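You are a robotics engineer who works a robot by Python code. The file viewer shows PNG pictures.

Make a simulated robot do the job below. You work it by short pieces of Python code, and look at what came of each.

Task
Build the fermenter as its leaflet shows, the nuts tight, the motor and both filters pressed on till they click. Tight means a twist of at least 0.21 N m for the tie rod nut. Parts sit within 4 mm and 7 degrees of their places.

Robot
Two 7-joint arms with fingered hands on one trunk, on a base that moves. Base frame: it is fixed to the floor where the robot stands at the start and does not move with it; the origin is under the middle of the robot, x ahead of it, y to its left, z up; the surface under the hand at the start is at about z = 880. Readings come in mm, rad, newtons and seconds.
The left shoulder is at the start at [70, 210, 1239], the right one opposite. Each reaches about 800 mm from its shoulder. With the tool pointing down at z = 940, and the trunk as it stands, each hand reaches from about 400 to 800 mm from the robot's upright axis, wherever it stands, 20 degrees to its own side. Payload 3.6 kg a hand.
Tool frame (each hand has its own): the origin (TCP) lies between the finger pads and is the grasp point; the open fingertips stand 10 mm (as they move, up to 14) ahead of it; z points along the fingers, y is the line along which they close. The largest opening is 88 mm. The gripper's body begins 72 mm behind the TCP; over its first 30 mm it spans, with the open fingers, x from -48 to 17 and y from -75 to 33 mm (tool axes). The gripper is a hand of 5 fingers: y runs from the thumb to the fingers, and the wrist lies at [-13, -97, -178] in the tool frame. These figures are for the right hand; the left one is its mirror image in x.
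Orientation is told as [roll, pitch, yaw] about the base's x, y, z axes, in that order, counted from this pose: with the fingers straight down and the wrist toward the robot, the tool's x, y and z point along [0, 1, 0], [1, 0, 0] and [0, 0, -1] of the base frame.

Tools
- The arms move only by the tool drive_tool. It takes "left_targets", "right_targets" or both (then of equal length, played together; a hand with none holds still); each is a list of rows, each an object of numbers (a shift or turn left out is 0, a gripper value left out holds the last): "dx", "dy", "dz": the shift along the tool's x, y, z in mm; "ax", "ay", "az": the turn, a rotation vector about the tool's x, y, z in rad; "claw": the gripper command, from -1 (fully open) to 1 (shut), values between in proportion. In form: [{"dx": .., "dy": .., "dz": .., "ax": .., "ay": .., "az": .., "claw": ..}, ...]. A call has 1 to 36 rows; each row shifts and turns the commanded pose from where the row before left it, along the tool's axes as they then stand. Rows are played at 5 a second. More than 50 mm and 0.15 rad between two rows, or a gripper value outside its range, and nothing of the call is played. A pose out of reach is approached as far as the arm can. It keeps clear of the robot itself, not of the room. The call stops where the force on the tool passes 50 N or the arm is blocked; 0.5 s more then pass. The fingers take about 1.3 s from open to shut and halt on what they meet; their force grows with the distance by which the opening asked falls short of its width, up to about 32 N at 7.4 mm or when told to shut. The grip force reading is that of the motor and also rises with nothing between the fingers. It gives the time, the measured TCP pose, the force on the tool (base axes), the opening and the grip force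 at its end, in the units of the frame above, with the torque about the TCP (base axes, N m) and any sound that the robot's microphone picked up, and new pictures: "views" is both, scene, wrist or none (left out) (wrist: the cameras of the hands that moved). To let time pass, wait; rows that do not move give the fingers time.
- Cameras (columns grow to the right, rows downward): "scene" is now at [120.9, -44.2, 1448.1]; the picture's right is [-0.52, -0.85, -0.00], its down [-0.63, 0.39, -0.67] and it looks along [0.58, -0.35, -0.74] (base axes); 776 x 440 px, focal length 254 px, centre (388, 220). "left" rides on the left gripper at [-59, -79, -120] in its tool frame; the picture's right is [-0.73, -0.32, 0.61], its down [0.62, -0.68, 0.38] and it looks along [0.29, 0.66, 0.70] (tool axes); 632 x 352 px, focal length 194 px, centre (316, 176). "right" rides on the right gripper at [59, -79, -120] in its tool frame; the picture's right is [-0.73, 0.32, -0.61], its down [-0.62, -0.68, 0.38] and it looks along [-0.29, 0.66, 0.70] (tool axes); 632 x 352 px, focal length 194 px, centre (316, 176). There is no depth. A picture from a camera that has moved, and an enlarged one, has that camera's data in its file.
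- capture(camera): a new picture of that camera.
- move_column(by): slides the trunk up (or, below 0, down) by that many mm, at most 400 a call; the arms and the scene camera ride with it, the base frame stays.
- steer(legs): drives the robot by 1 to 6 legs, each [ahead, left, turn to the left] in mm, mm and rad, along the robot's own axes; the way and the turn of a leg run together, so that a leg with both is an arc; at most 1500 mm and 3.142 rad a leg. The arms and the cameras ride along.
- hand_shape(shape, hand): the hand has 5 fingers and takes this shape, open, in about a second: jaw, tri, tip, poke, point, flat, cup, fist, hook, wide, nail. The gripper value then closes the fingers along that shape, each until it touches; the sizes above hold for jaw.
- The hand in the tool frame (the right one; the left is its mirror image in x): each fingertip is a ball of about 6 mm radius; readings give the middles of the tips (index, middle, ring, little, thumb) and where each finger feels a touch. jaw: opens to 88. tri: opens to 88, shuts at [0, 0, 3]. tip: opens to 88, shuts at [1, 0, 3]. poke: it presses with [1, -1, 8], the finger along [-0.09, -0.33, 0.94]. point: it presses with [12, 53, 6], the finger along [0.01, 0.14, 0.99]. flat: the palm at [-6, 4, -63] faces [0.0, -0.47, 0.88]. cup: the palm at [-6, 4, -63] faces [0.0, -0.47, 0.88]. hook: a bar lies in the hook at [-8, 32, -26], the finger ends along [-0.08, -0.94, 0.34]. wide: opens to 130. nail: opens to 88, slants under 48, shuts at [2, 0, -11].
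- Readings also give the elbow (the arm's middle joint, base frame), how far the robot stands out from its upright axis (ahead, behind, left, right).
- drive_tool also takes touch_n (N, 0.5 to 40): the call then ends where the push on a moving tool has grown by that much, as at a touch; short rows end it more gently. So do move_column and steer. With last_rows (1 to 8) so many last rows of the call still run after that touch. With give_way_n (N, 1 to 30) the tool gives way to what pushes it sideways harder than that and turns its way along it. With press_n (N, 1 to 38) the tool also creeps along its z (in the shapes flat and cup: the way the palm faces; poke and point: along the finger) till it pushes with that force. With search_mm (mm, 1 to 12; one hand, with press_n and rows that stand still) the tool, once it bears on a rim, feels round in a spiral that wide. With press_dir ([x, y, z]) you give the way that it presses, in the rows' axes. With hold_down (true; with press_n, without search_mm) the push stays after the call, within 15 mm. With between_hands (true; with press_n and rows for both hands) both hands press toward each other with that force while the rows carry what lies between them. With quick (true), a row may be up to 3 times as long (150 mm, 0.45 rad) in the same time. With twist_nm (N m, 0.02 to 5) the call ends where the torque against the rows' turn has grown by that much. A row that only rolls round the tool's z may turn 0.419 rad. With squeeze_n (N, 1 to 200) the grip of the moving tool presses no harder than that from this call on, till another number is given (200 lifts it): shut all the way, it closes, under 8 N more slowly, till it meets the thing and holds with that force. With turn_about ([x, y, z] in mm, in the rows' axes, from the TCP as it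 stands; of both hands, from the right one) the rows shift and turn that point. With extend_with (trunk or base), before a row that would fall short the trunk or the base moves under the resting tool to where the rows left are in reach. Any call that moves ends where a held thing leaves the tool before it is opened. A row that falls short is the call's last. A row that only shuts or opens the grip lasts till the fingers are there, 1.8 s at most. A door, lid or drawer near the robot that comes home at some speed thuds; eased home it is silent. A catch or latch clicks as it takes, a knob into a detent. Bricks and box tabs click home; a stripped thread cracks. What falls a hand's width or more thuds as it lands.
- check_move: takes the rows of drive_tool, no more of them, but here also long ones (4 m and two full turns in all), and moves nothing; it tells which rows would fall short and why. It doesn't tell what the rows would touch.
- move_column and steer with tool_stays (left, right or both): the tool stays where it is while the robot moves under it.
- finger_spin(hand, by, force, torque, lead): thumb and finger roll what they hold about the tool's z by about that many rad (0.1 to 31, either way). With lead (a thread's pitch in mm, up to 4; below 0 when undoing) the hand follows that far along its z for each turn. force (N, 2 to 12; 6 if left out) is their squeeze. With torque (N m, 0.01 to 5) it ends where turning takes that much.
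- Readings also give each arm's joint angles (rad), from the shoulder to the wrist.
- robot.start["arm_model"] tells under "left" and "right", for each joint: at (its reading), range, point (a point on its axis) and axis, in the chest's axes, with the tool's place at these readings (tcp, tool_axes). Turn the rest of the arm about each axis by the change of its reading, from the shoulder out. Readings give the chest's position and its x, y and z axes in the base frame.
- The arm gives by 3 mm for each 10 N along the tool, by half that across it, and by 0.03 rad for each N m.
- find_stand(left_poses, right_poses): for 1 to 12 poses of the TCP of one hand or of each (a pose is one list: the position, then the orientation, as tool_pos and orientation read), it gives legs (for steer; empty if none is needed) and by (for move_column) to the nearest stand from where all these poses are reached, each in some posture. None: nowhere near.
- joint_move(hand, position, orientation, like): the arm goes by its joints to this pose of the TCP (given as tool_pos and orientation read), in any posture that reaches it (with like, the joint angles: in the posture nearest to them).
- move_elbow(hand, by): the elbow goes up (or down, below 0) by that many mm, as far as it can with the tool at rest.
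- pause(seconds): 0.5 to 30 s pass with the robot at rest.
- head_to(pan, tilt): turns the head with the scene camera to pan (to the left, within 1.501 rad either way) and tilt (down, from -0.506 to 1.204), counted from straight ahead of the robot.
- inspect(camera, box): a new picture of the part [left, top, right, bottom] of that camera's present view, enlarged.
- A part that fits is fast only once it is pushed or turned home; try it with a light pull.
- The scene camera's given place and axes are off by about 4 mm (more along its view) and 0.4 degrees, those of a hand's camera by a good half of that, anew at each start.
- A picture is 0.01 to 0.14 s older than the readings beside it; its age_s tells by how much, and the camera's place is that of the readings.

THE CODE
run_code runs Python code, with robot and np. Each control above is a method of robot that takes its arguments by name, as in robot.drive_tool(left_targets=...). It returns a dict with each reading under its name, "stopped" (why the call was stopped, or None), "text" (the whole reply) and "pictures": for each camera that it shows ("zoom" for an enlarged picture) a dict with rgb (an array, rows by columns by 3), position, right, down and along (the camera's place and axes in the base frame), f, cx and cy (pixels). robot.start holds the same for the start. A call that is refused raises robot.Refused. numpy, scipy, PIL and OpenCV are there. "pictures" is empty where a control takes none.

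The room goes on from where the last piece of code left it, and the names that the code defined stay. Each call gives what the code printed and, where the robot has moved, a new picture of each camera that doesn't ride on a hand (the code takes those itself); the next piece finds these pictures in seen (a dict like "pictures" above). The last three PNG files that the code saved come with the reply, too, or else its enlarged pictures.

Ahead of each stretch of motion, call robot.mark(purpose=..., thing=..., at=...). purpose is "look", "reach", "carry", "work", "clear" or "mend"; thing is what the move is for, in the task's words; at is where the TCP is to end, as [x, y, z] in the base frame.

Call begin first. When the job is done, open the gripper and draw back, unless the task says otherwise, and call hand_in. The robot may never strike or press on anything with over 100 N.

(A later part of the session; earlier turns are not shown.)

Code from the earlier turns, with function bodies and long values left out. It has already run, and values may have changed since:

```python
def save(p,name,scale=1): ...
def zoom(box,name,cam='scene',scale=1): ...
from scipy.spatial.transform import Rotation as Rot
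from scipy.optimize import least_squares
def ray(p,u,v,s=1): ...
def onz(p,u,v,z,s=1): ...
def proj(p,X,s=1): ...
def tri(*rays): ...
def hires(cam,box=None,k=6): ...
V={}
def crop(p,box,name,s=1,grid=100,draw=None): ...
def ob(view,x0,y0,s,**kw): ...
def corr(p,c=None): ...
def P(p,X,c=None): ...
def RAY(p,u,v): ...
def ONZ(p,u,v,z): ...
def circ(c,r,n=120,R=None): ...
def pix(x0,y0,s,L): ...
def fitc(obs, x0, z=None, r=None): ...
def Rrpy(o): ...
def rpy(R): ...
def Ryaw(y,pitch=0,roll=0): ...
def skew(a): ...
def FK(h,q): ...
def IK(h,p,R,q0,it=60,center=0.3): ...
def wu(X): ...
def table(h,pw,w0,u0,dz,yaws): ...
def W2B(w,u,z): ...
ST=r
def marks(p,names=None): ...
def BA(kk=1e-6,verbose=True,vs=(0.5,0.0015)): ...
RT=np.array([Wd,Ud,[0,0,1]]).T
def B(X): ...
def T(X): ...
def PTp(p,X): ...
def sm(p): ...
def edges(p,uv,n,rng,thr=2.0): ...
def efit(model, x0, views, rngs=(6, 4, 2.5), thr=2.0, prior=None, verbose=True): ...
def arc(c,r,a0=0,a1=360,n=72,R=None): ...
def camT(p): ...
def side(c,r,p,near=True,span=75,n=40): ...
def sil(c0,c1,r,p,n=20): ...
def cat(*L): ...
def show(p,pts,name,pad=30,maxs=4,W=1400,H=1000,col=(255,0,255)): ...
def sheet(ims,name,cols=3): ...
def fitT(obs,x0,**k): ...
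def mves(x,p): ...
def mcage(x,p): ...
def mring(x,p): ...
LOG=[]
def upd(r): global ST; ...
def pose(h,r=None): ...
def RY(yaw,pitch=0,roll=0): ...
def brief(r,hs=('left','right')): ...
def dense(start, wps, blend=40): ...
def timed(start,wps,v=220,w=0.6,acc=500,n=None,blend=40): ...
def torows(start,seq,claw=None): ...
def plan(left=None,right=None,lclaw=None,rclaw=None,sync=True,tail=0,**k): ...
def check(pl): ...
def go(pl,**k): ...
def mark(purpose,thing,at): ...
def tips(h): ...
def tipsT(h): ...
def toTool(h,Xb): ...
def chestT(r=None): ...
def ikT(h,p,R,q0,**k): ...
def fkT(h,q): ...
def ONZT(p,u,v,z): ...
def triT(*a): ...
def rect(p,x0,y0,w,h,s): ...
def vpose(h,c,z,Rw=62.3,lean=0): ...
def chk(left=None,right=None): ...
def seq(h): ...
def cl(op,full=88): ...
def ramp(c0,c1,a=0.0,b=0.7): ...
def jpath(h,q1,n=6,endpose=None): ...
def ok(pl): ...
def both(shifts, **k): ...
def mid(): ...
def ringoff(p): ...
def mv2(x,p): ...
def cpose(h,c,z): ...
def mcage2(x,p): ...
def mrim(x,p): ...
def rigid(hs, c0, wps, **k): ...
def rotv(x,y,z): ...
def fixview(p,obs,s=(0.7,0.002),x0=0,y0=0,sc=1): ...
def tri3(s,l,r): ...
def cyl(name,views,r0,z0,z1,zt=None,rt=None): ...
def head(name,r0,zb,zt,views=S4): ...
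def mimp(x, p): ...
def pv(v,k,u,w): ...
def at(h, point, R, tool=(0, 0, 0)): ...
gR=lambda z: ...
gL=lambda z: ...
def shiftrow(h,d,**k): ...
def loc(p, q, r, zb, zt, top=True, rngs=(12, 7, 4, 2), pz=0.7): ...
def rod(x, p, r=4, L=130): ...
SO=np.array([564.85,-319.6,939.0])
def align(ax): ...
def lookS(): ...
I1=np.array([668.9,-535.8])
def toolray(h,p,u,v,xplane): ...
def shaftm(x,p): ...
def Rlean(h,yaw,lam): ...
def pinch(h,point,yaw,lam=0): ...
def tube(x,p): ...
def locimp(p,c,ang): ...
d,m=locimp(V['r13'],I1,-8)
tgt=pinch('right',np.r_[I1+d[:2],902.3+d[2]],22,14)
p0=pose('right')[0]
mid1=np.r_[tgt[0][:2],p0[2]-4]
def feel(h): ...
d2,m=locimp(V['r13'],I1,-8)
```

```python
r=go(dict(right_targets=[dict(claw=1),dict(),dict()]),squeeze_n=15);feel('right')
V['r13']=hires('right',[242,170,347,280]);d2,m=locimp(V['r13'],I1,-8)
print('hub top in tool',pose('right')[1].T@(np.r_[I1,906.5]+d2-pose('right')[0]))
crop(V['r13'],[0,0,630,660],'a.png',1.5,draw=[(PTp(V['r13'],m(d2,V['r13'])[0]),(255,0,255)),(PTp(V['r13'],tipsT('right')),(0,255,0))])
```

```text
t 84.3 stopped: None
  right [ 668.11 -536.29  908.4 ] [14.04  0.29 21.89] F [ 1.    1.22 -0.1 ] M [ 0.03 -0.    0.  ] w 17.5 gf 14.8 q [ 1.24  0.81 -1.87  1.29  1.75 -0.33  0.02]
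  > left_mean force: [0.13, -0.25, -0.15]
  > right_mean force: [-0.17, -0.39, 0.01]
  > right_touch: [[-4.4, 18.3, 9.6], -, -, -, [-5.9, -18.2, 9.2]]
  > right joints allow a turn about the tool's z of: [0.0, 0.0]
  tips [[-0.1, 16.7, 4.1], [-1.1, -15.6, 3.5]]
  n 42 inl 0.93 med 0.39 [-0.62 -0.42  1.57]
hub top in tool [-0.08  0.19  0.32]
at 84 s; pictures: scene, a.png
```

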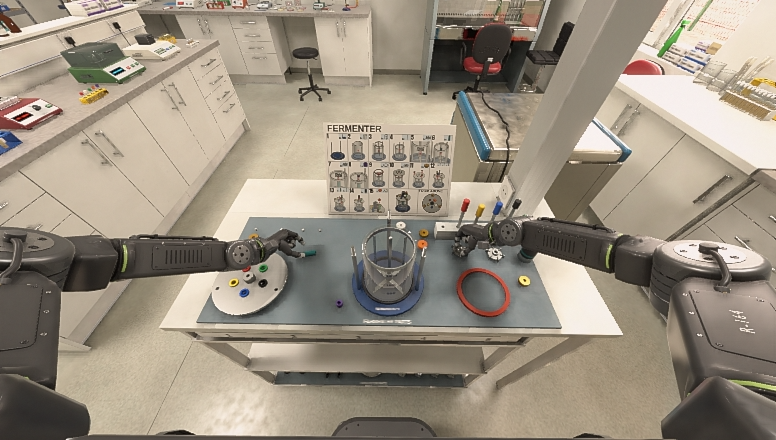

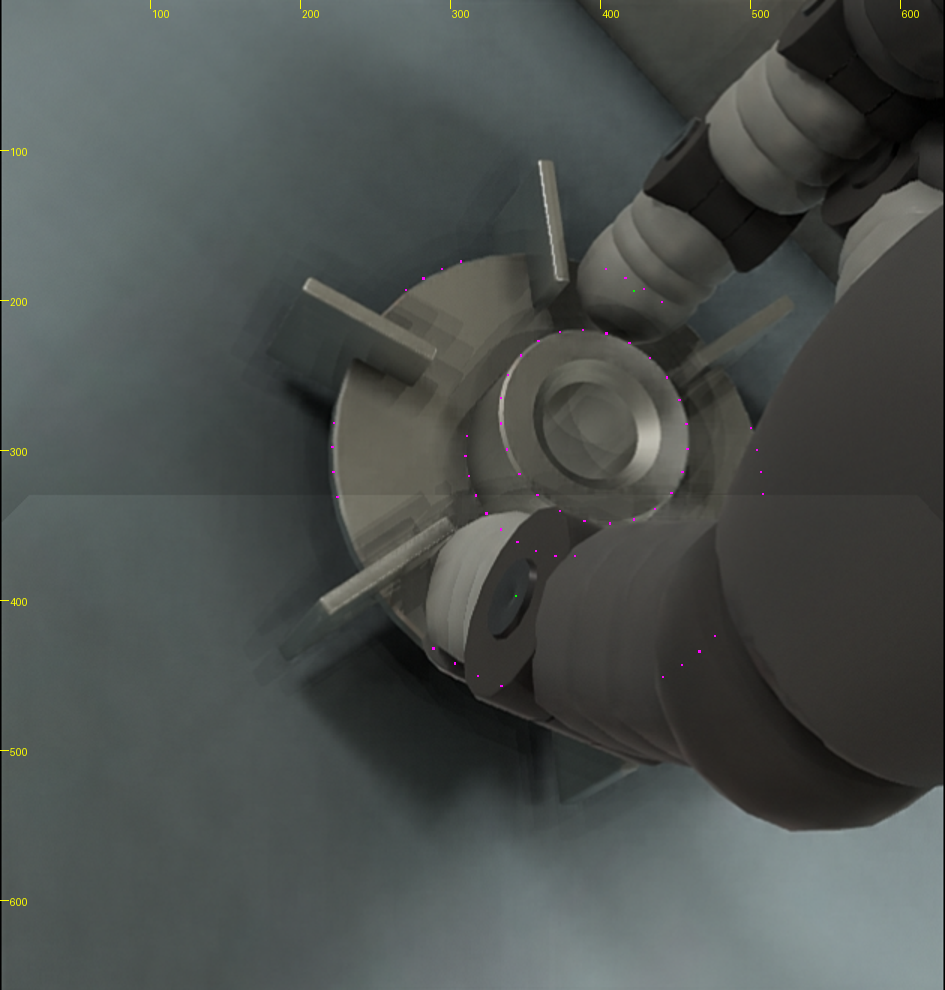

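```python
mark('mend','impeller',[*I1,897])
r=go(dict(right_targets=[dict(claw=cl(48)),shiftrow('right',[0.2,-0.5,-3]),shiftrow('right',[0,0,-4]),shiftrow('right',[0,0,-2.8])]),touch_n=3);feel('right');print(tipsT('right')[[0,4]])
if r['stopped'] is None:
    r=go(dict(right_targets=[dict(claw=1)]),squeeze_n=9);feel('right')
V['r13']=hires('right',[242,160,347,290]);d2,m=locimp(V['r13'],I1,-8)
print('hub top in tool',pose('right')[1].T@(np.r_[I1,906.5]+d2-pose('right')[0]))
crop(V['r13'],[0,0,630,780],'a.png',1.3,draw=[(PTp(V['r13'],m(d2,V['r13'])[0]),(255,0,255)),(PTp(V['r13'],tipsT('right')),(0,255,0))])
```

```text
t 86.3 stopped: None
  right [ 668.64 -537.07  899.  ] [14.21  0.34 21.89] F [-0.3 -0.4  0.4] M [-0.04 -0.03 -0.01] w 48.8 gf 0.0 q [ 1.2   0.79 -1.85  1.26  1.78 -0.32 -0.02]
  > right joints allow a turn about the tool's z of: [0.0, 0.0]
  tips [[0.1, 29.8, 3.0], [-0.1, -31.1, 3.0]]
[[ 695.96 -525.19  895.94]
 [ 639.53 -548.08  896.25]]
t 87.9 stopped: None
  right [ 668.61 -536.98  898.8 ] [14.04  0.29 21.89] F [-0.25  0.14  0.  ] M [ 0.01  0.   -0.02] w 26.0 gf 9.5 q [ 1.2   0.79 -1.85  1.26  1.77 -0.32 -0.02]
  > left_mean force: [0.13, -0.05, 0.05]
  > right_mean force: [-0.14, -0.09, -0.02]
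  > right_touch: [[0.6, 16.7, -10.4], [-6.1, -0.3, -23.9], -, -, [0.2, -19.4, -16.9]]
  > right joints allow a turn about the tool's z of: [0.0, 0.0]
  tips [[0.5, 12.6, 1.0], [1.0, -15.2, 2.0]]
  n 27 inl 0.70 med 0.69 [-0.11 -0.43 -0.04]
hub top in tool [ 2.46  0.4  -7.29]
at 88 s; pictures: scene, a.png
```

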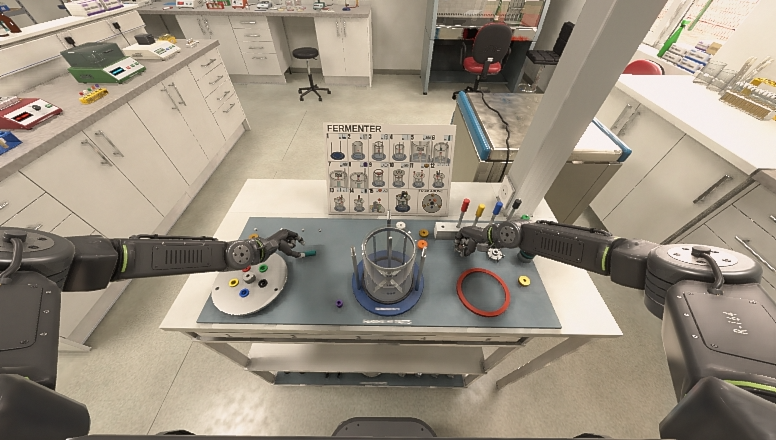

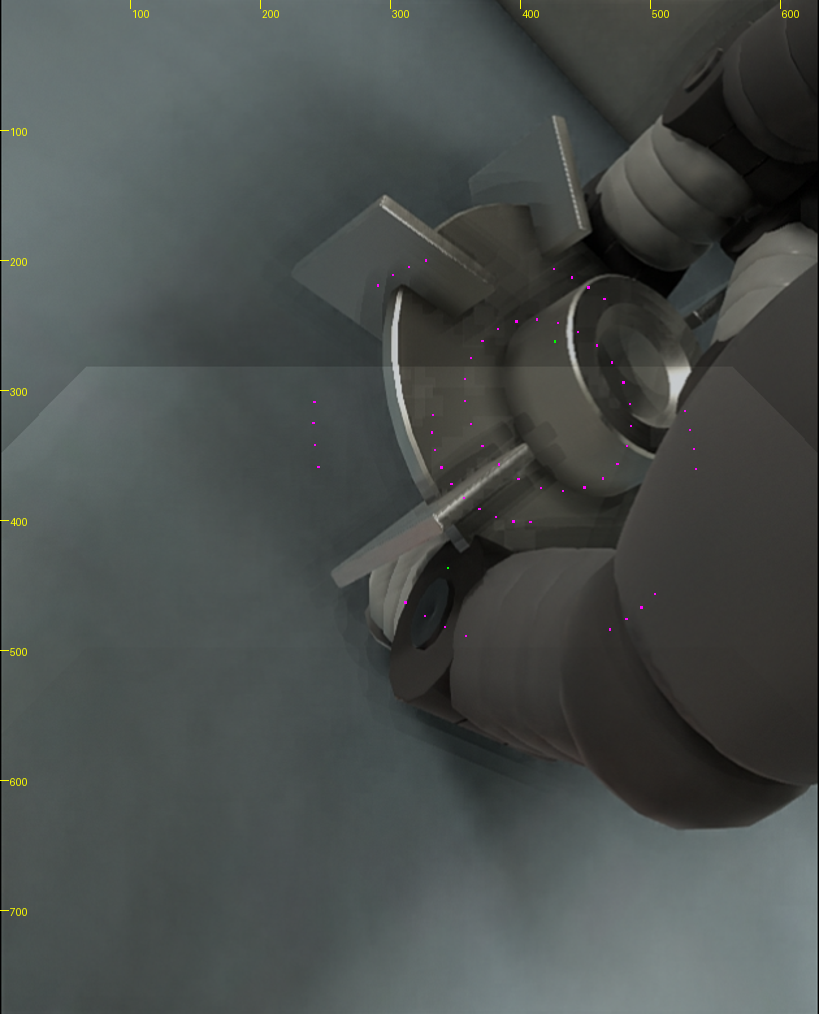

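```python
def impP(ang,r,z): return [r*np.cos(np.radians(ang)),r*np.sin(np.radians(ang)),z]
M=np.array([impP(52,28,-2.8),impP(52,14.5,-2.8),impP(112,28,-2.8),impP(112,14.5,-2.8),impP(112,28,-17),impP(172,28,-2.8),impP(172,14.5,-2.8),impP(172,28,-17),[0,0,0]])
uv=np.array([(558,117),(585,230),(383,199),(488,280),(292,272),(438,519),(528,448),(337,580),(636,363)])/1.3
p=V['r13']
s=least_squares(lambda x:(PTp(p,M@Rot.from_rotvec(x[3:]).as_matrix().T+x[:3])-uv).ravel(),[*I1,920,0,0,0]);print(s.x,s.fun)
def mimp6(x,p):
    R=Rot.from_rotvec(x[3:]).as_matrix();c=x[:3]
    L=[arc(c,8.8,40,200,24,R),arc(c+R@[0,0,-9.1],8.8,90,190,10,R),arc(c+R@[0,0,-9.1],20.95,122,162,8,R),arc(c+R@[0,0,-9.1],20.95,72,98,5,R)]
    for a in (52,112,172):
        A=np.array([impP(a,r,-2.8) for r in np.linspace(17,26,5)]);n=np.array([-np.sin(np.radians(a)),np.cos(np.radians(a)),0])
        for sg in (.75,-.75): L.append([(A+n*sg)@R.T+c,(A*[1.01,1.01,1]+n*sg)@R.T+c])
    return cat(*L)
xi=efit(mimp6,s.x,[p],rngs=(4,3,2),prior=[1,1,1,.05,.05,.05],thr=1)
ph,Rh=pose('right')
for x in (s.x,xi):
    Ri=Rot.from_rotvec(x[3:]).as_matrix();print('hub top',Rh.T@(x[:3]-ph),'axis up',Rh.T@Ri[:,2],'world',Ri[:,2],'disc',Rh.T@(x[:3]-ph-10*Ri[:,2]),'foot',Rh.T@(x[:3]-ph-20.5*Ri[:,2]))
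V['s13']=hires('scene',[410,205,539,278])
a=crop(p,[150,50,630,550],None,1.6,draw=[(PTp(p,mimp6(xi,p)[0]),(255,0,255))]);b=crop(V['s13'],[200,130,420,350],None,3.5,draw=[(PTp(V['s13'],mimp6(xi,p)[0]),(255,0,255))]);sheet([a,b],'a.png',2)
```

```text
[ 670.14 -539.    919.81    0.17    0.23    0.08] [-2.7  -2.22 -1.17  2.5  -2.44  1.59  8.15  5.46 -0.99 -0.24 -1.98  0.75  2.51 -4.02 -2.87 -2.41  1.55 -1.29]
  n 66 inl 0.94 med 0.30 [ 669.66 -539.27  920.65    0.17    0.24    0.07]
hub top [  2.72   0.55 -20.98] axis up [ 0.    0.15 -0.99] world [ 0.24 -0.16  0.96] disc [  2.71  -0.98 -11.1 ] foot [ 2.71 -2.59 -0.73]
hub top [  2.85   0.01 -21.81] axis up [ 0.01  0.16 -0.99] world [ 0.24 -0.16  0.96] disc [  2.79  -1.57 -11.93] foot [ 2.73 -3.22 -1.56]
at 88 s; pictures: a.png
```

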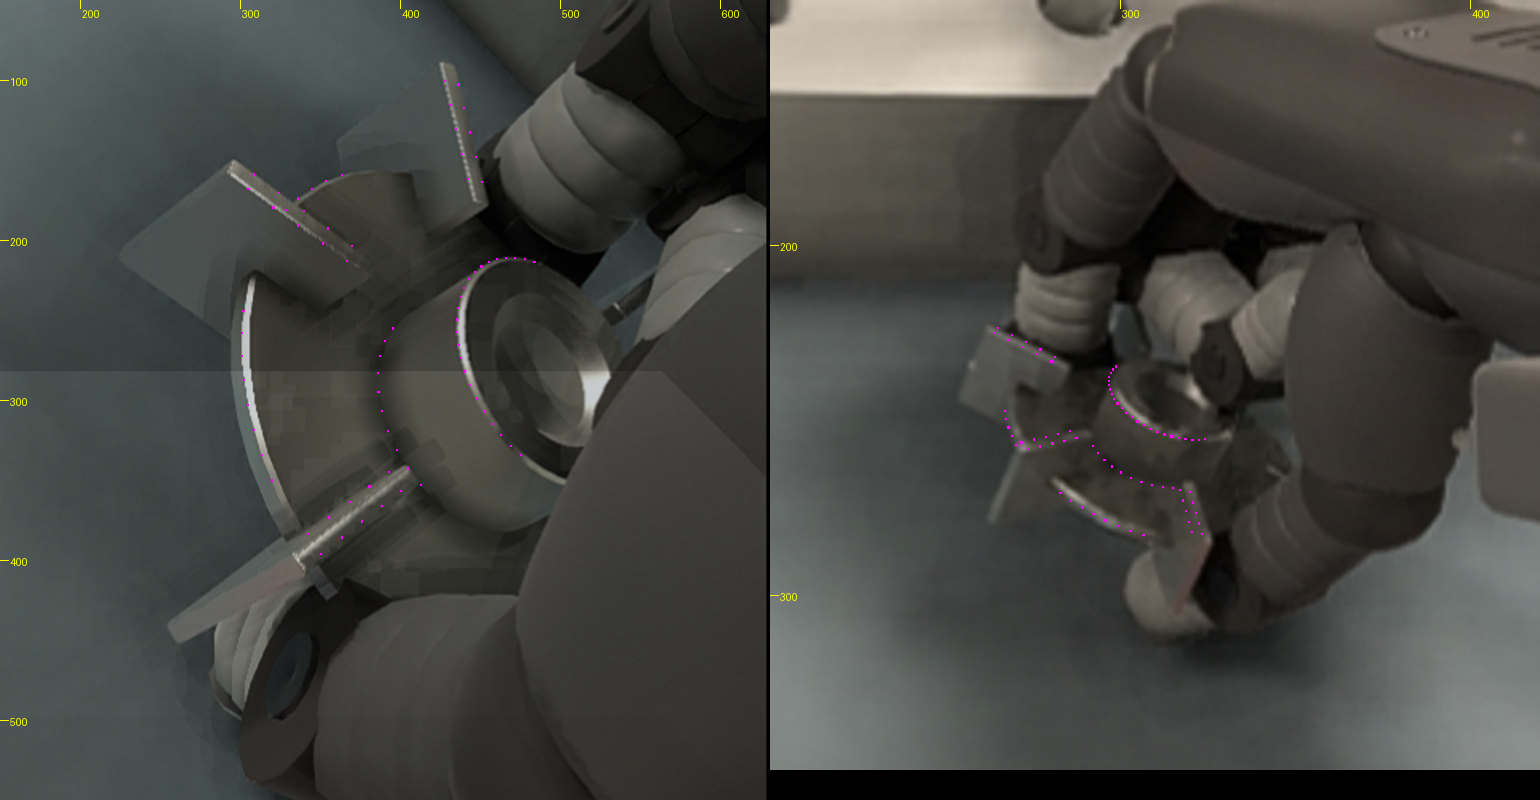

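```python
fixview('l12',dict(rodB=(106,180),so=(1217,752),imp2=(616,222),rkS=(323,668),rackBL=(264,755)),sc=1.5)
def shaftm(x,p):
    a=np.array([x[2],x[3],SO[2]]);b=np.array([x[0],x[1],1084.]);return cat(sil(a+(b-a)*0.04,a+(b-a)*0.96,4,p,50))
x=efit(shaftm,[567.8,-322.2,*SO[:2]],['s12','l12'],rngs=(8,5,3,2),prior=[5,5,.5,.5],thr=1)
zs=np.arange(1075,1095,.25);a=np.r_[x[2:],SO[2]];b=np.r_[x[:2],1084]
zt=zs[np.argmin([abs(PTp(V['s12'],a+(b-a)*(z-a[2])/(b[2]-a[2]))[1]-288/1.3) for z in zs])];STOP=a+(b-a)*(zt-a[2])/(b[2]-a[2]);SAX=(b-a)/np.linalg.norm(b-a);print(STOP,SAX)
Ri=Rot.from_rotvec(xi[3:]).as_matrix();foot=xi[:3]-20.5*Ri[:,2]
ph,Rh=pose('right');FT=Rh.T@(foot-ph);AXT=Rh.T@Ri[:,2]
Rn=rotv(0,0,8)@align(Ri[:,2])
pl1=rigid(('right',),foot,[(foot+[-3,0,50],None,30),(np.array([625,-470,1130]),Rn,70),(STOP+[0,0,42],None,18),(STOP+[0,0,17],None)],v=200,acc=400)
if ok(pl1):
    mark('carry','impeller',STOP+[0,0,17]);r=go(pl1);feel('right')
    V['s14']=hires('scene',[325,190,454,280]);V['r14']=hires('right',[222,160,347,290])
    a=crop(V['r14'],[0,0,750,780],None,1);b=crop(V['s14'],[200,0,600,400],None,1.95);sheet([a,b],'a.png',2)
```

```text
fix left before 6.1 after 3.1 [ 0.66 -0.24 -0.37] [-0.05 -0.17 -0.14]
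  n 154 inl 0.95 med 0.27 [ 565.79 -322.02  564.24 -319.98]
[ 565.83 -322.06 1087.5 ] [ 0.01 -0.01  1.  ]
t 91.7 stopped: None
  right [ 571.24 -320.63 1102.8 ] [ 0.46 -9.28 31.12] F [-0.05 -1.26 -1.  ] M [-0.   -0.02  0.01] w 17.3 gf 9.6 q [ 1.59  0.63 -1.78  2.13  0.7  -1.02  1.27]
  > right_touch: [[1.9, 14.2, -11.1], [-4.6, -5.1, -29.7], -, -, [-0.1, -18.7, -23.3]]
  > right joints allow a turn about the tool's z of: [2.443, -0.698]
  tips [[1.8, 9.0, 2.7], [1.9, -11.1, 0.8]]
at 92 s; pictures: scene, a.png
```

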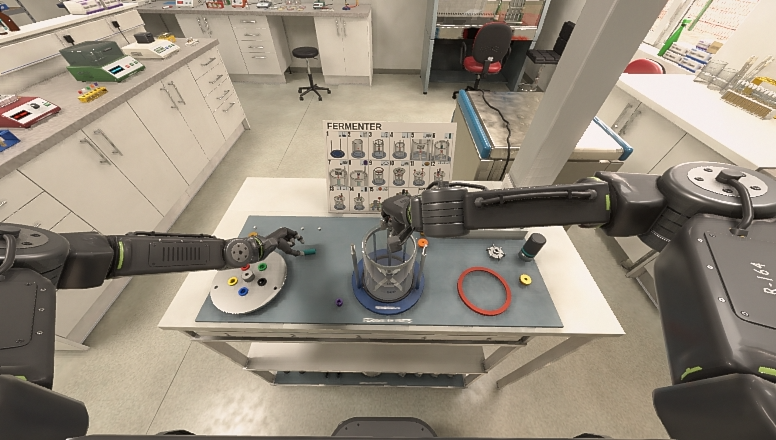

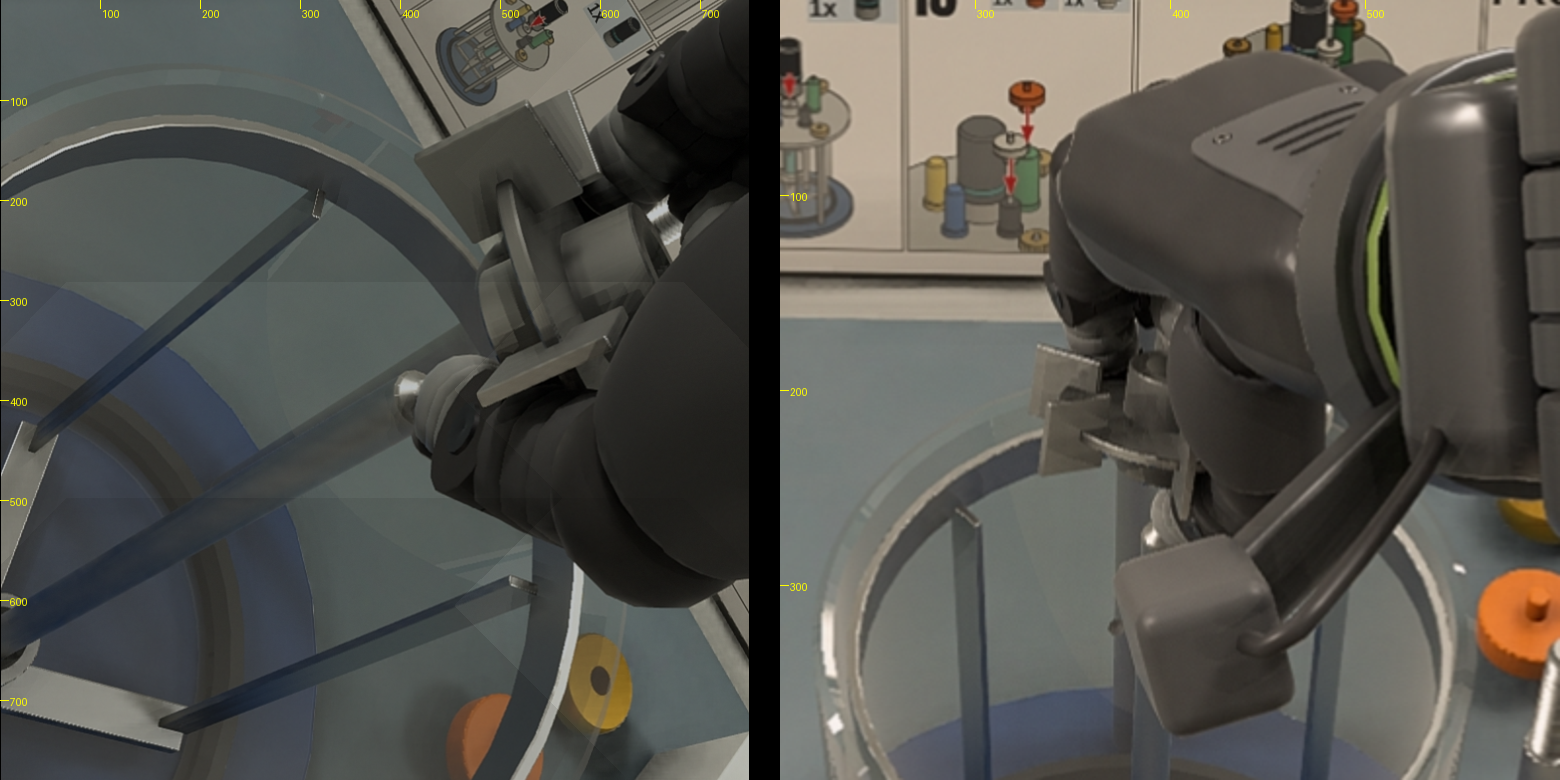

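```python
ph,Rh=pose('right')
P1=np.array([630,-503,897.5])
pl1=plan(right=[(ph+[8,-8,32],None,20),(np.array([618,-470,1125]),None,70),(P1+[0,0,60],RY(25,-11),30),(P1,RY(25,-11))],v=200,acc=400)
if ok(pl1):
    mark('mend','impeller',P1);r=go(pl1,squeeze_n=7);feel('right')
    if r['stopped'] is None:
        w0=r['right_grip_width']
        r=go(dict(right_targets=[dict(claw=cl(o)) for o in (w0+6,w0+12,36,44,52)]));feel('right')
    V['s14']=hires('scene',[400,210,529,283]);V['r14']=hires('right',[222,160,347,290])
    a=crop(V['r14'],[0,0,750,780],None,1);b=crop(V['s14'],[150,100,500,438],None,2.2);sheet([a,b],'a.png',2)
```

```text
t 94.7 stopped: None
  right [ 627.55 -506.93  899.8 ] [ -0.11 -11.06  24.99] F [ 0.29 -0.65  3.1 ] M [-0.    0.05  0.04] w 15.8 gf 7.2 q [ 1.05  0.91 -1.74  1.67  0.21 -0.43  1.22]
  > right_touch: [[1.2, 14.5, -10.8], [-5.3, -3.9, -30.2], -, -, [-0.2, -17.2, -21.3]]
  > right joints allow a turn about the tool's z of: [1.222, -5.411]
  tips [[1.1, 8.7, 2.1], [0.8, -10.4, 1.3]]
t 97.3 stopped: None
  right [ 629.84 -502.94  905.1 ] [ -0.11 -10.71  25.04] F [ 7.24  3.43 14.7 ] M [-0.15  0.37 -0.04] w 59.4 gf 0.1 q [ 1.08  0.91 -1.76  1.67  0.25 -0.44  1.2 ]
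  > left_mean force: [0.05, -0.11, 0.07]
  > right_mean force: [3.61, 0.42, 7.34]
  > right_touch: [-, -, -, -, [3.0, -40.3, 8.6]]
  > right joints allow a turn about the tool's z of: [1.222, -5.411]
  tips [[-0.3, 32.5, 2.3], [0.6, -37.2, 1.6]]
at 98 s; pictures: scene, a.png
```

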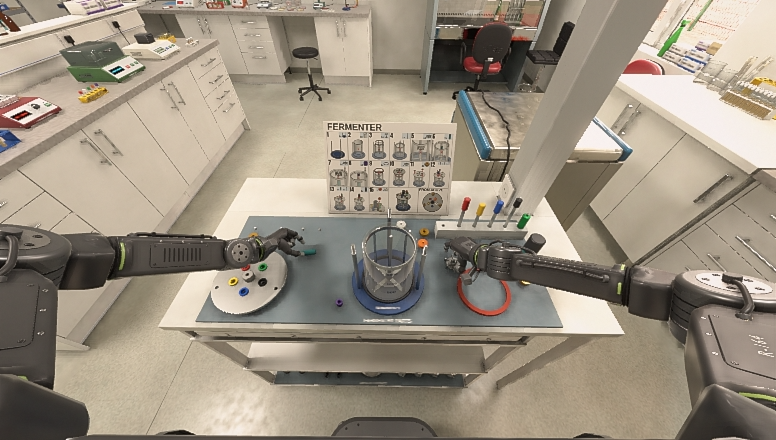

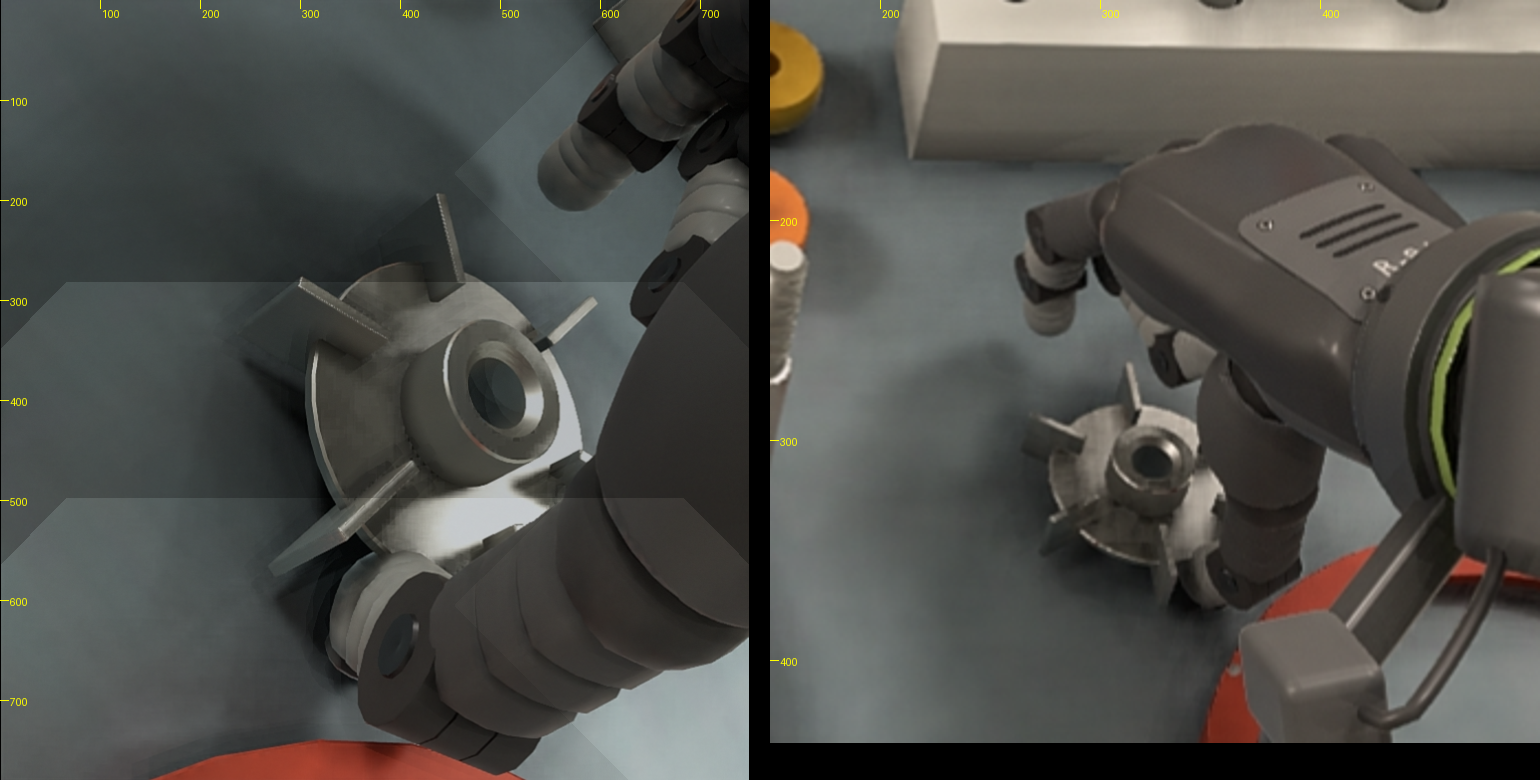

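```python
M=np.array([impP(52,28,-2.8),impP(52,14.5,-2.8),impP(112,28,-2.8),impP(112,14.5,-2.8),impP(172,28,-2.8),impP(172,14.5,-2.8),impP(-8,28,-2.8),[0,0,0]])
uv=np.array([(442,196),(461,283),(302,281),(385,337),(343,531),(415,464),(594,301),(500,391)])
uv2=(np.array([(1128,366),(1136,410),(1037,417),(1081,441),(1050,518),(1097,490)])-[770,0])/2.2+[150,100]
p=V['r14']
s=least_squares(lambda x:(PTp(p,M@Rot.from_rotvec(x[3:]).as_matrix().T+x[:3])-uv).ravel(),[620,-505,906,0,0,0]);print(s.x,s.fun)
print(triT(('r14',500,391),('s14',150+(1151-770)/2.2,100+457/2.2)))
xi=efit(mimp6,s.x,[p],rngs=(4,3,2),prior=[1,1,1,.05,.05,.05],thr=1);print(np.degrees(xi[3:]))
```

```text
[ 618.42 -507.52  905.93    0.01    0.      0.15] [-1.56 -1.81  0.38  4.79 -2.22 -0.64  8.    1.96 -4.05  1.03  1.28 -2.84 -2.1  -0.77  0.39 -1.71]
(array([ 623.96, -508.47,  900.15]), array([0.06, 0.06]))
  n 76 inl 0.99 med 0.30 [ 618.44 -507.56  906.24    0.01   -0.01    0.16]
[ 0.73 -0.44  9.27]
at 98 s; pictures: none, as the robot has not moved
```

```python
I1=xi[:2].copy();A1=-8+9.3
ph,Rh=pose('right');Rn=RY(31.3)
def hubpose(c,zt,Rn): return (np.r_[c,906.4]-Rn@np.array([0.2,0,zt]),Rn)
pl1=plan(right=[(ph+[-2,0,14],None,6),(*hubpose(I1,14,Rn),4),hubpose(I1,5.5,Rn)],rclaw=ramp(cl(52),cl(23),.25,.6),v=60,acc=200,w=0.3)
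mark('mend','impeller',[*I1,908]);r=go(pl1);feel('right')
def hubin(c,ang,h='right'):
    V['r13']=hires('right',[242,170,347,280]);d2,m=locimp(V['r13'],c,ang)
    t=pose(h)[1].T@(np.r_[c,906.5]+d2-pose(h)[0]);print('hub top in tool',t)
    crop(V['r13'],[0,0,630,660],'a.png',1.5,draw=[(PTp(V['r13'],m(d2,V['r13'])[0]),(255,0,255)),(PTp(V['r13'],tipsT('right')),(0,255,0))]);return t
t=hubin(I1,A1)
```

```text
t 99.3 stopped: None
  right [ 616.68 -510.77  906.3 ] [ 0.17 -0.4  31.4 ] F [1.15 1.06 4.6 ] M [ 0.08 -0.08  0.03] w 28.8 gf 7.0 q [ 1.41  0.84 -2.12  1.65  0.7  -0.36  0.93]
  > right_touch: [[1.2, 19.8, 7.9], -, -, -, -]
  > right joints allow a turn about the tool's z of: [2.618, -0.175]
  tips [[0.2, 19.9, 2.2], [-0.4, -20.6, 1.9]]
  n 39 inl 0.87 med 0.37 [-0.01 -0.36  0.07]
hub top in tool [ 1.52  2.98 -0.25]
at 99 s; pictures: scene, a.png
```

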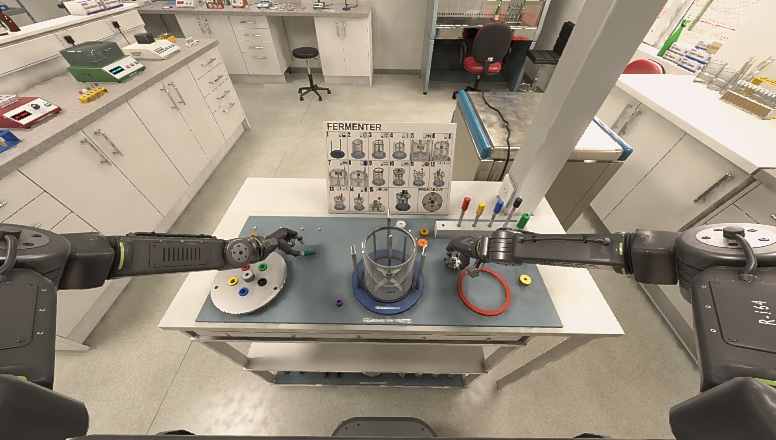

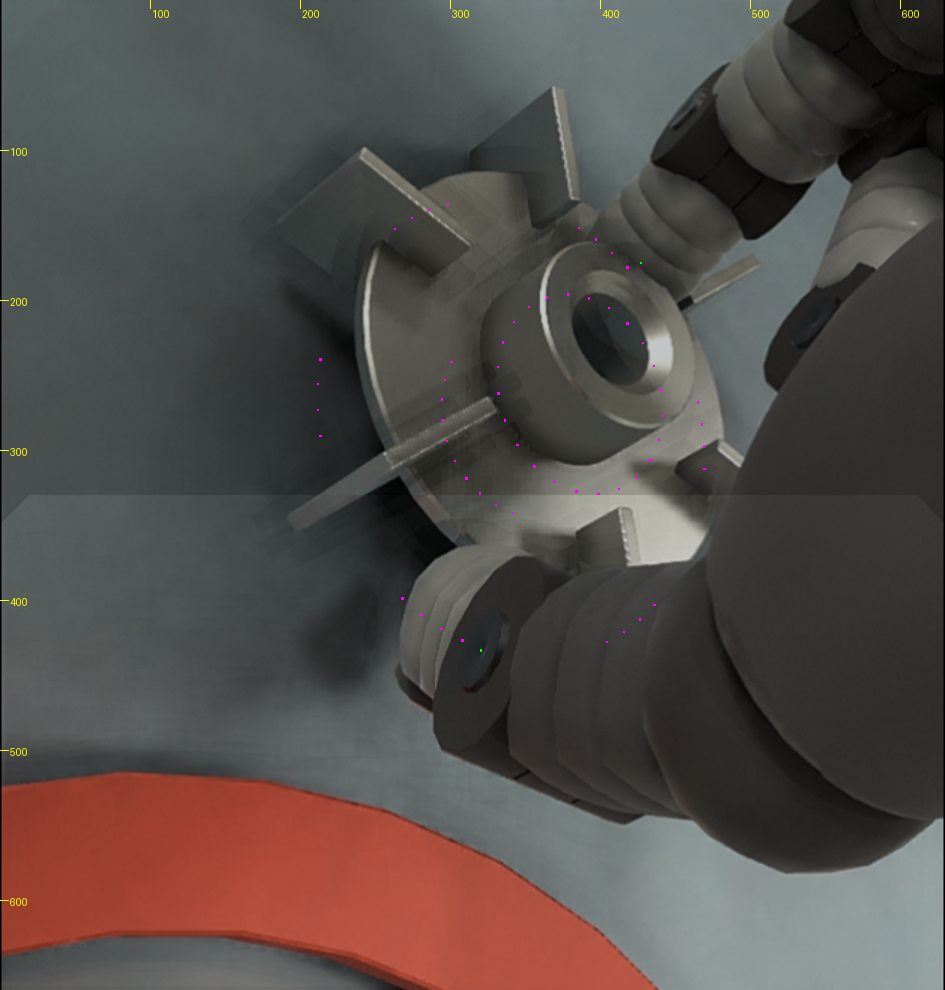

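```python
r=go(dict(right_targets=[shiftrow('right',[0.6,1,4],claw=cl(28)),shiftrow('right',[1.1,2,4.5]),dict(claw=cl(24))]));feel('right')
t=hubin(I1,A1)
```

```text
t 101.6 stopped: None
  right [ 617.77 -506.92  912.8 ] [ 0.06 -0.23 31.35] F [0.51 0.04 0.1 ] M [-0.02 -0.02 -0.03] w 22.1 gf 0.2 q [ 1.43  0.83 -2.13  1.67  0.72 -0.38  0.93]
  > right joints allow a turn about the tool's z of: [2.618, -0.175]
  tips [[2.0, 18.3, 4.2], [0.1, -18.2, 3.1]]
  n 47 inl 0.87 med 0.27 [-0.87 -1.04  1.59]
hub top in tool [-1.33 -1.06  4.7 ]
at 102 s; pictures: scene, a.png
```

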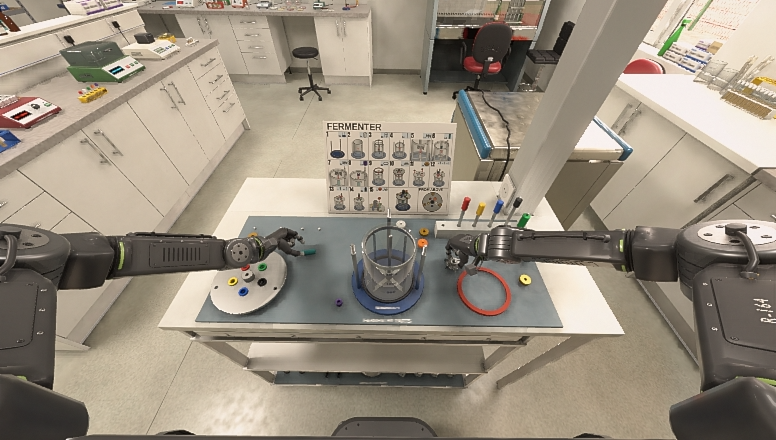

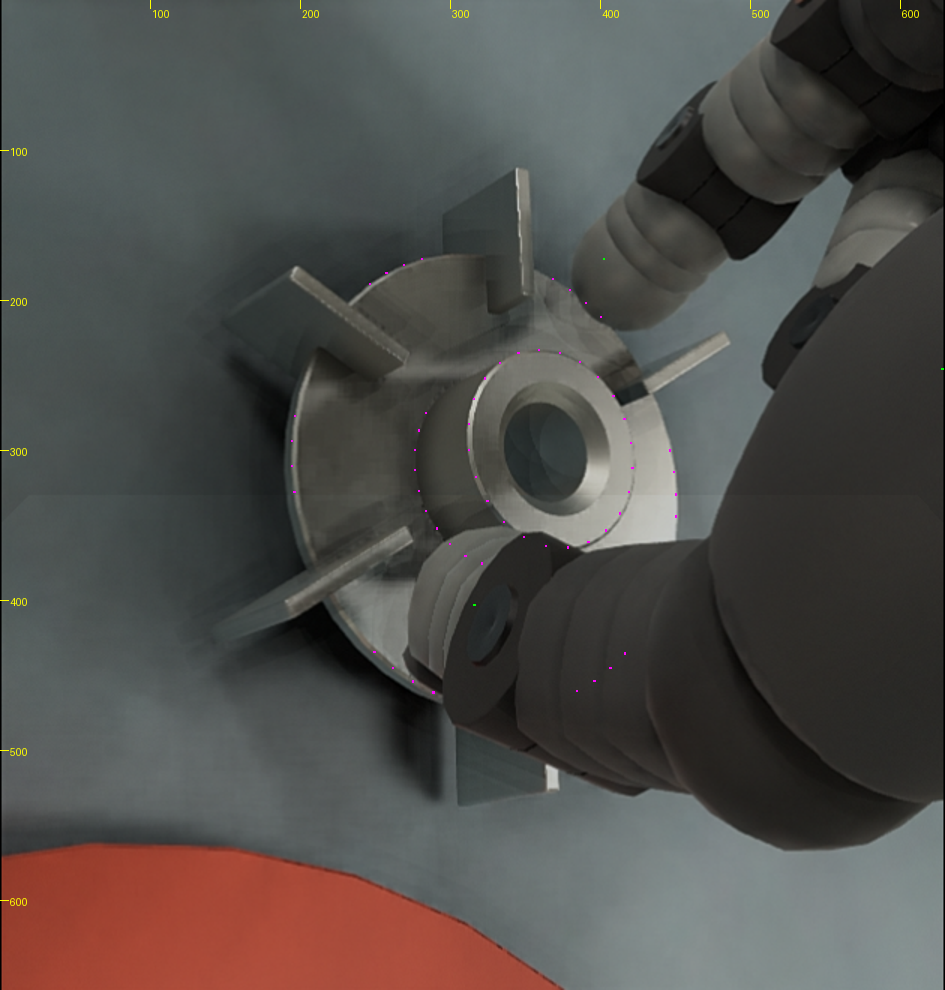

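```python
r=go(dict(right_targets=[dict(dx=-1.4,dy=-0.5,dz=2.0),dict(dx=-0.5,dy=-0.1,dz=1.9)]));feel('right')
I1=I1+np.array([-0.3,-0.8]);t=hubin(I1,A1)
```

```text
t 102.2 stopped: None
  right [ 618.58 -509.39  911.3 ] [ 0.17 -0.23 31.35] F [-0.    0.73  0.5 ] M [-0.02  0.02  0.01] w 22.1 gf 0.1 q [ 1.42  0.83 -2.13  1.66  0.72 -0.37  0.93]
  > right joints allow a turn about the tool's z of: [2.618, -0.175]
  tips [[2.0, 18.3, 4.2], [0.1, -18.2, 3.1]]
  n 48 inl 0.94 med 0.50 [-0.81  0.45  1.52]
hub top in tool [ 1.9  -0.31  3.28]
at 102 s; pictures: scene, a.png
```

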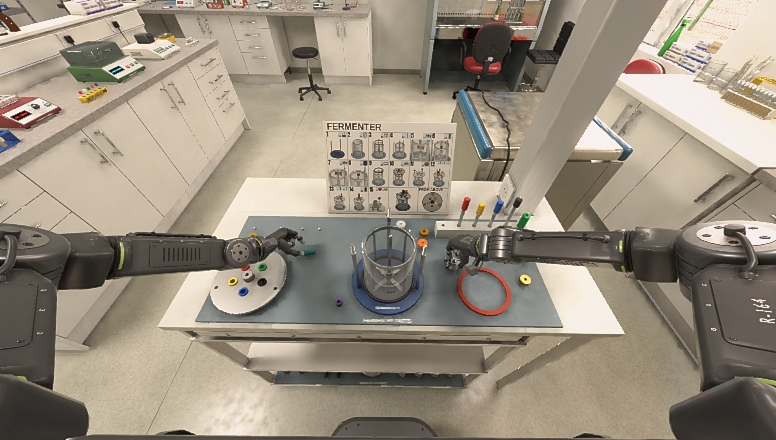

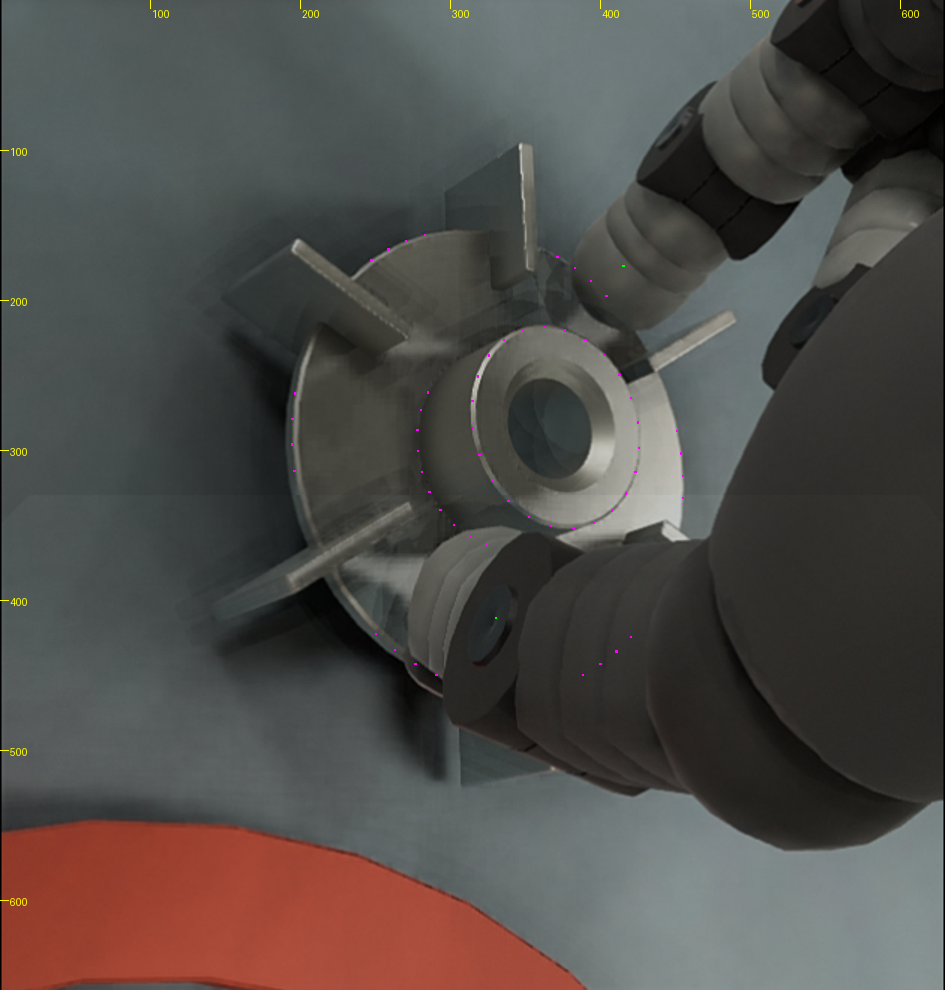

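```python
def lg(t): return min(LOG,key=lambda r:abs(r['time']-t))
pairs=[('0',robot.start),('2',lg(12.1)),('3',lg(19.7)),('4',lg(23.7)),('6',lg(39.1)),('7',lg(40.7)),('8',lg(45.7)),('10',lg(58.9)),('5',lg(34.6)),('9',lg(56.0))]
MOUNT={}
for h in ('left','right'):
    ps=[];Rs=[]
    for n,r in pairs:
        p=V[h[0]+n];pp,R=pose(h,r);A=RT.T@np.array([p['right'],p['down'],p['along']]).T
        ps.append(R.T@(T(p['position'])-pp));Rs.append(R.T@A)
    ps=np.array(ps);Rm=Rot.from_matrix(np.array(Rs)).mean()
    print(h,ps.T,'\n mean',ps.mean(0),'sd',ps.std(0),'rot sd',np.degrees((Rm.inv()*Rot.from_matrix(np.array(Rs))).as_rotvec()).std(0));print(Rm.as_matrix().T)
    MOUNT[h]=(ps.mean(0),Rm.as_matrix())
for i in range(3): print(robot.capture(camera='right')['pictures']['right']['position'])
```

```text
left [[ -60.4   -57.37  -58.89  -57.69  -59.61  -58.31  -56.39  -57.96  -57.08  -58.86]
 [ -78.74  -79.05  -79.38  -80.33  -80.39  -80.1   -79.31  -78.63  -79.07  -78.59]
 [-122.64 -120.61 -120.16 -122.65 -119.98 -119.65 -121.37 -121.68 -120.48 -121.82]] 
 mean [ -58.26  -79.36 -121.1 ] sd [1.15 0.65 1.03] rot sd [0.1  0.08 0.08]
[[-0.73 -0.32  0.61]
 [ 0.62 -0.68  0.38]
 [ 0.29  0.66  0.7 ]]
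right [[  58.82   59.37   59.31   58.66   58.44   57.79   60.06   60.2    59.83   58.91]
 [ -79.92  -79.44  -79.67  -79.99  -79.43  -80.88  -79.38  -79.17  -80.04  -79.87]
 [-121.86 -121.2  -121.12 -119.7  -121.5  -121.64 -120.74 -119.9  -120.94 -121.54]] 
 mean [  59.14  -79.78 -121.01] sd [0.72 0.46 0.69] rot sd [0.05 0.06 0.08]
[[-0.73  0.32 -0.61]
 [-0.62 -0.68  0.38]
 [-0.29  0.66  0.7 ]]
[ 362.  -623.5 1031.5]
[ 362.  -623.5 1031.5]
[ 362.  -623.5 1031.5]
at 102 s; pictures: none, as the robot has not moved
```

```python
Mx=np.diag([-1,1,1.])
Rr_=Rot.from_matrix([MOUNT['right'][1],Mx@MOUNT['left'][1]@np.diag([-1,1,1.])]).mean().as_matrix()
MOUNT={'right':(np.array([59.0,-79.45,-120.5]),Rr_),'left':(np.array([-59.0,-79.45,-120.5]),Mx@Rr_@np.diag([-1,1,1.]))}
def poseP(p):
    m,Rm=MOUNT[p['cam']];A=RT.T@np.array([p['right'],p['down'],p['along']]).T;U,_,Vt=np.linalg.svd(A);R=U@Vt@Rm.T
    return T(p['position'])-R@m,R
def poseR(h,r=None):
    r=ST if r is None else r
    return T(np.array(r[h+'_tool_pos'])),RT.T@Rrpy(r[h+'_orientation'])
PCACHE={}
def pose(h,r=None):
    if r is not None and r is not ST: return poseR(h,r)
    key=(h,len(LOG))
    if key not in PCACHE:
        p=robot.capture(camera=h)['pictures'][h];p=dict(p,cam=h);PCACHE[key]=poseP(p)
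    a,b=PCACHE[key];return a.copy(),b.copy()
def intool(p,X):
    a,R=poseP(p);return (np.asarray(X)-a)@R
print(pose('right')[0],poseR('right')[0])
def hubin(c,ang,h='right',pz=.25):
    p=V['r13']=hires('right',[242,170,347,280])
    def m(x,p): return mimp([c[0]+x[0],c[1]+x[1],906.5+x[2],8.85,897.4+x[2],20.95,0,0,0,ang],p)
    for pz in (0.02,2):
        d2=efit(m,[0,0,0],[p],rngs=(10,6,3,2),prior=[3,3,pz],thr=1);t=intool(p,np.r_[c,906.5]+d2);print('hub top in tool',t)
    crop(p,[0,0,630,660],'a.png',1.5,draw=[(PTp(p,m(d2,p)[0]),(255,0,255)),(PTp(p,tipsT('right')),(0,255,0))]);return t
t=hubin(I1,A1)
```

```text
[ 618.48 -508.37  911.11] [ 618.58 -509.39  911.3 ]
  n 50 inl 0.84 med 0.47 [0.3  0.58 0.  ]
hub top in tool [0.52 0.26 4.61]
  n 49 inl 0.80 med 0.46 [-0.76  0.46  1.45]
hub top in tool [ 0.97 -0.71  3.16]
at 102 s; pictures: a.png
```

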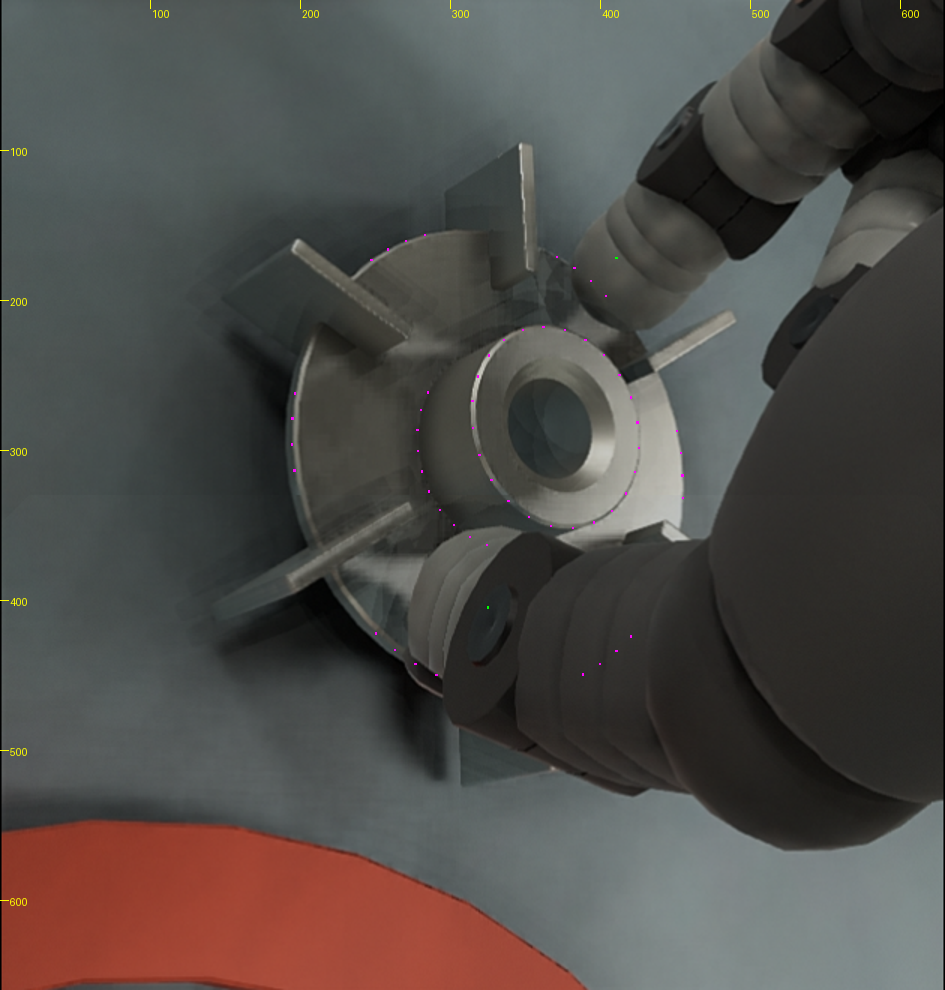

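```python
r=go(dict(right_targets=[dict(dz=1.6),dict(dz=1.2),dict(),dict(claw=1),dict()]),squeeze_n=6);feel('right');print(pose('right')[0])
t=hubin(I1,A1)
```

```text
t 104.0 stopped: None
  right [ 616.78 -506.49  908.45] [ 0.16 -0.3  31.38] F [1.37 0.29 2.7 ] M [0.05 0.   0.01] w 15.2 gf 5.8 q [ 1.41  0.83 -2.12  1.65  0.71 -0.37  0.93]
  > left_mean force: [0.1, -0.01, -0.27]
  > right_mean force: [0.63, 0.11, 1.96]
  > right_touch: [[1.0, 10.0, 5.0], -, -, -, [1.0, -10.9, 4.7]]
  > right joints allow a turn about the tool's z of: [2.618, -0.175]
  tips [[-0.2, 12.2, 3.4], [-0.3, -12.8, 2.0]]
[ 616.78 -506.49  908.45]
  n 41 inl 0.83 med 0.41 [-1.27  1.46  0.  ]
hub top in tool [-0.4  -0.15  1.95]
  n 38 inl 0.87 med 0.46 [-0.01  0.31 -1.95]
hub top in tool [-2.04  0.32  3.9 ]
at 104 s; pictures: scene, a.png
```

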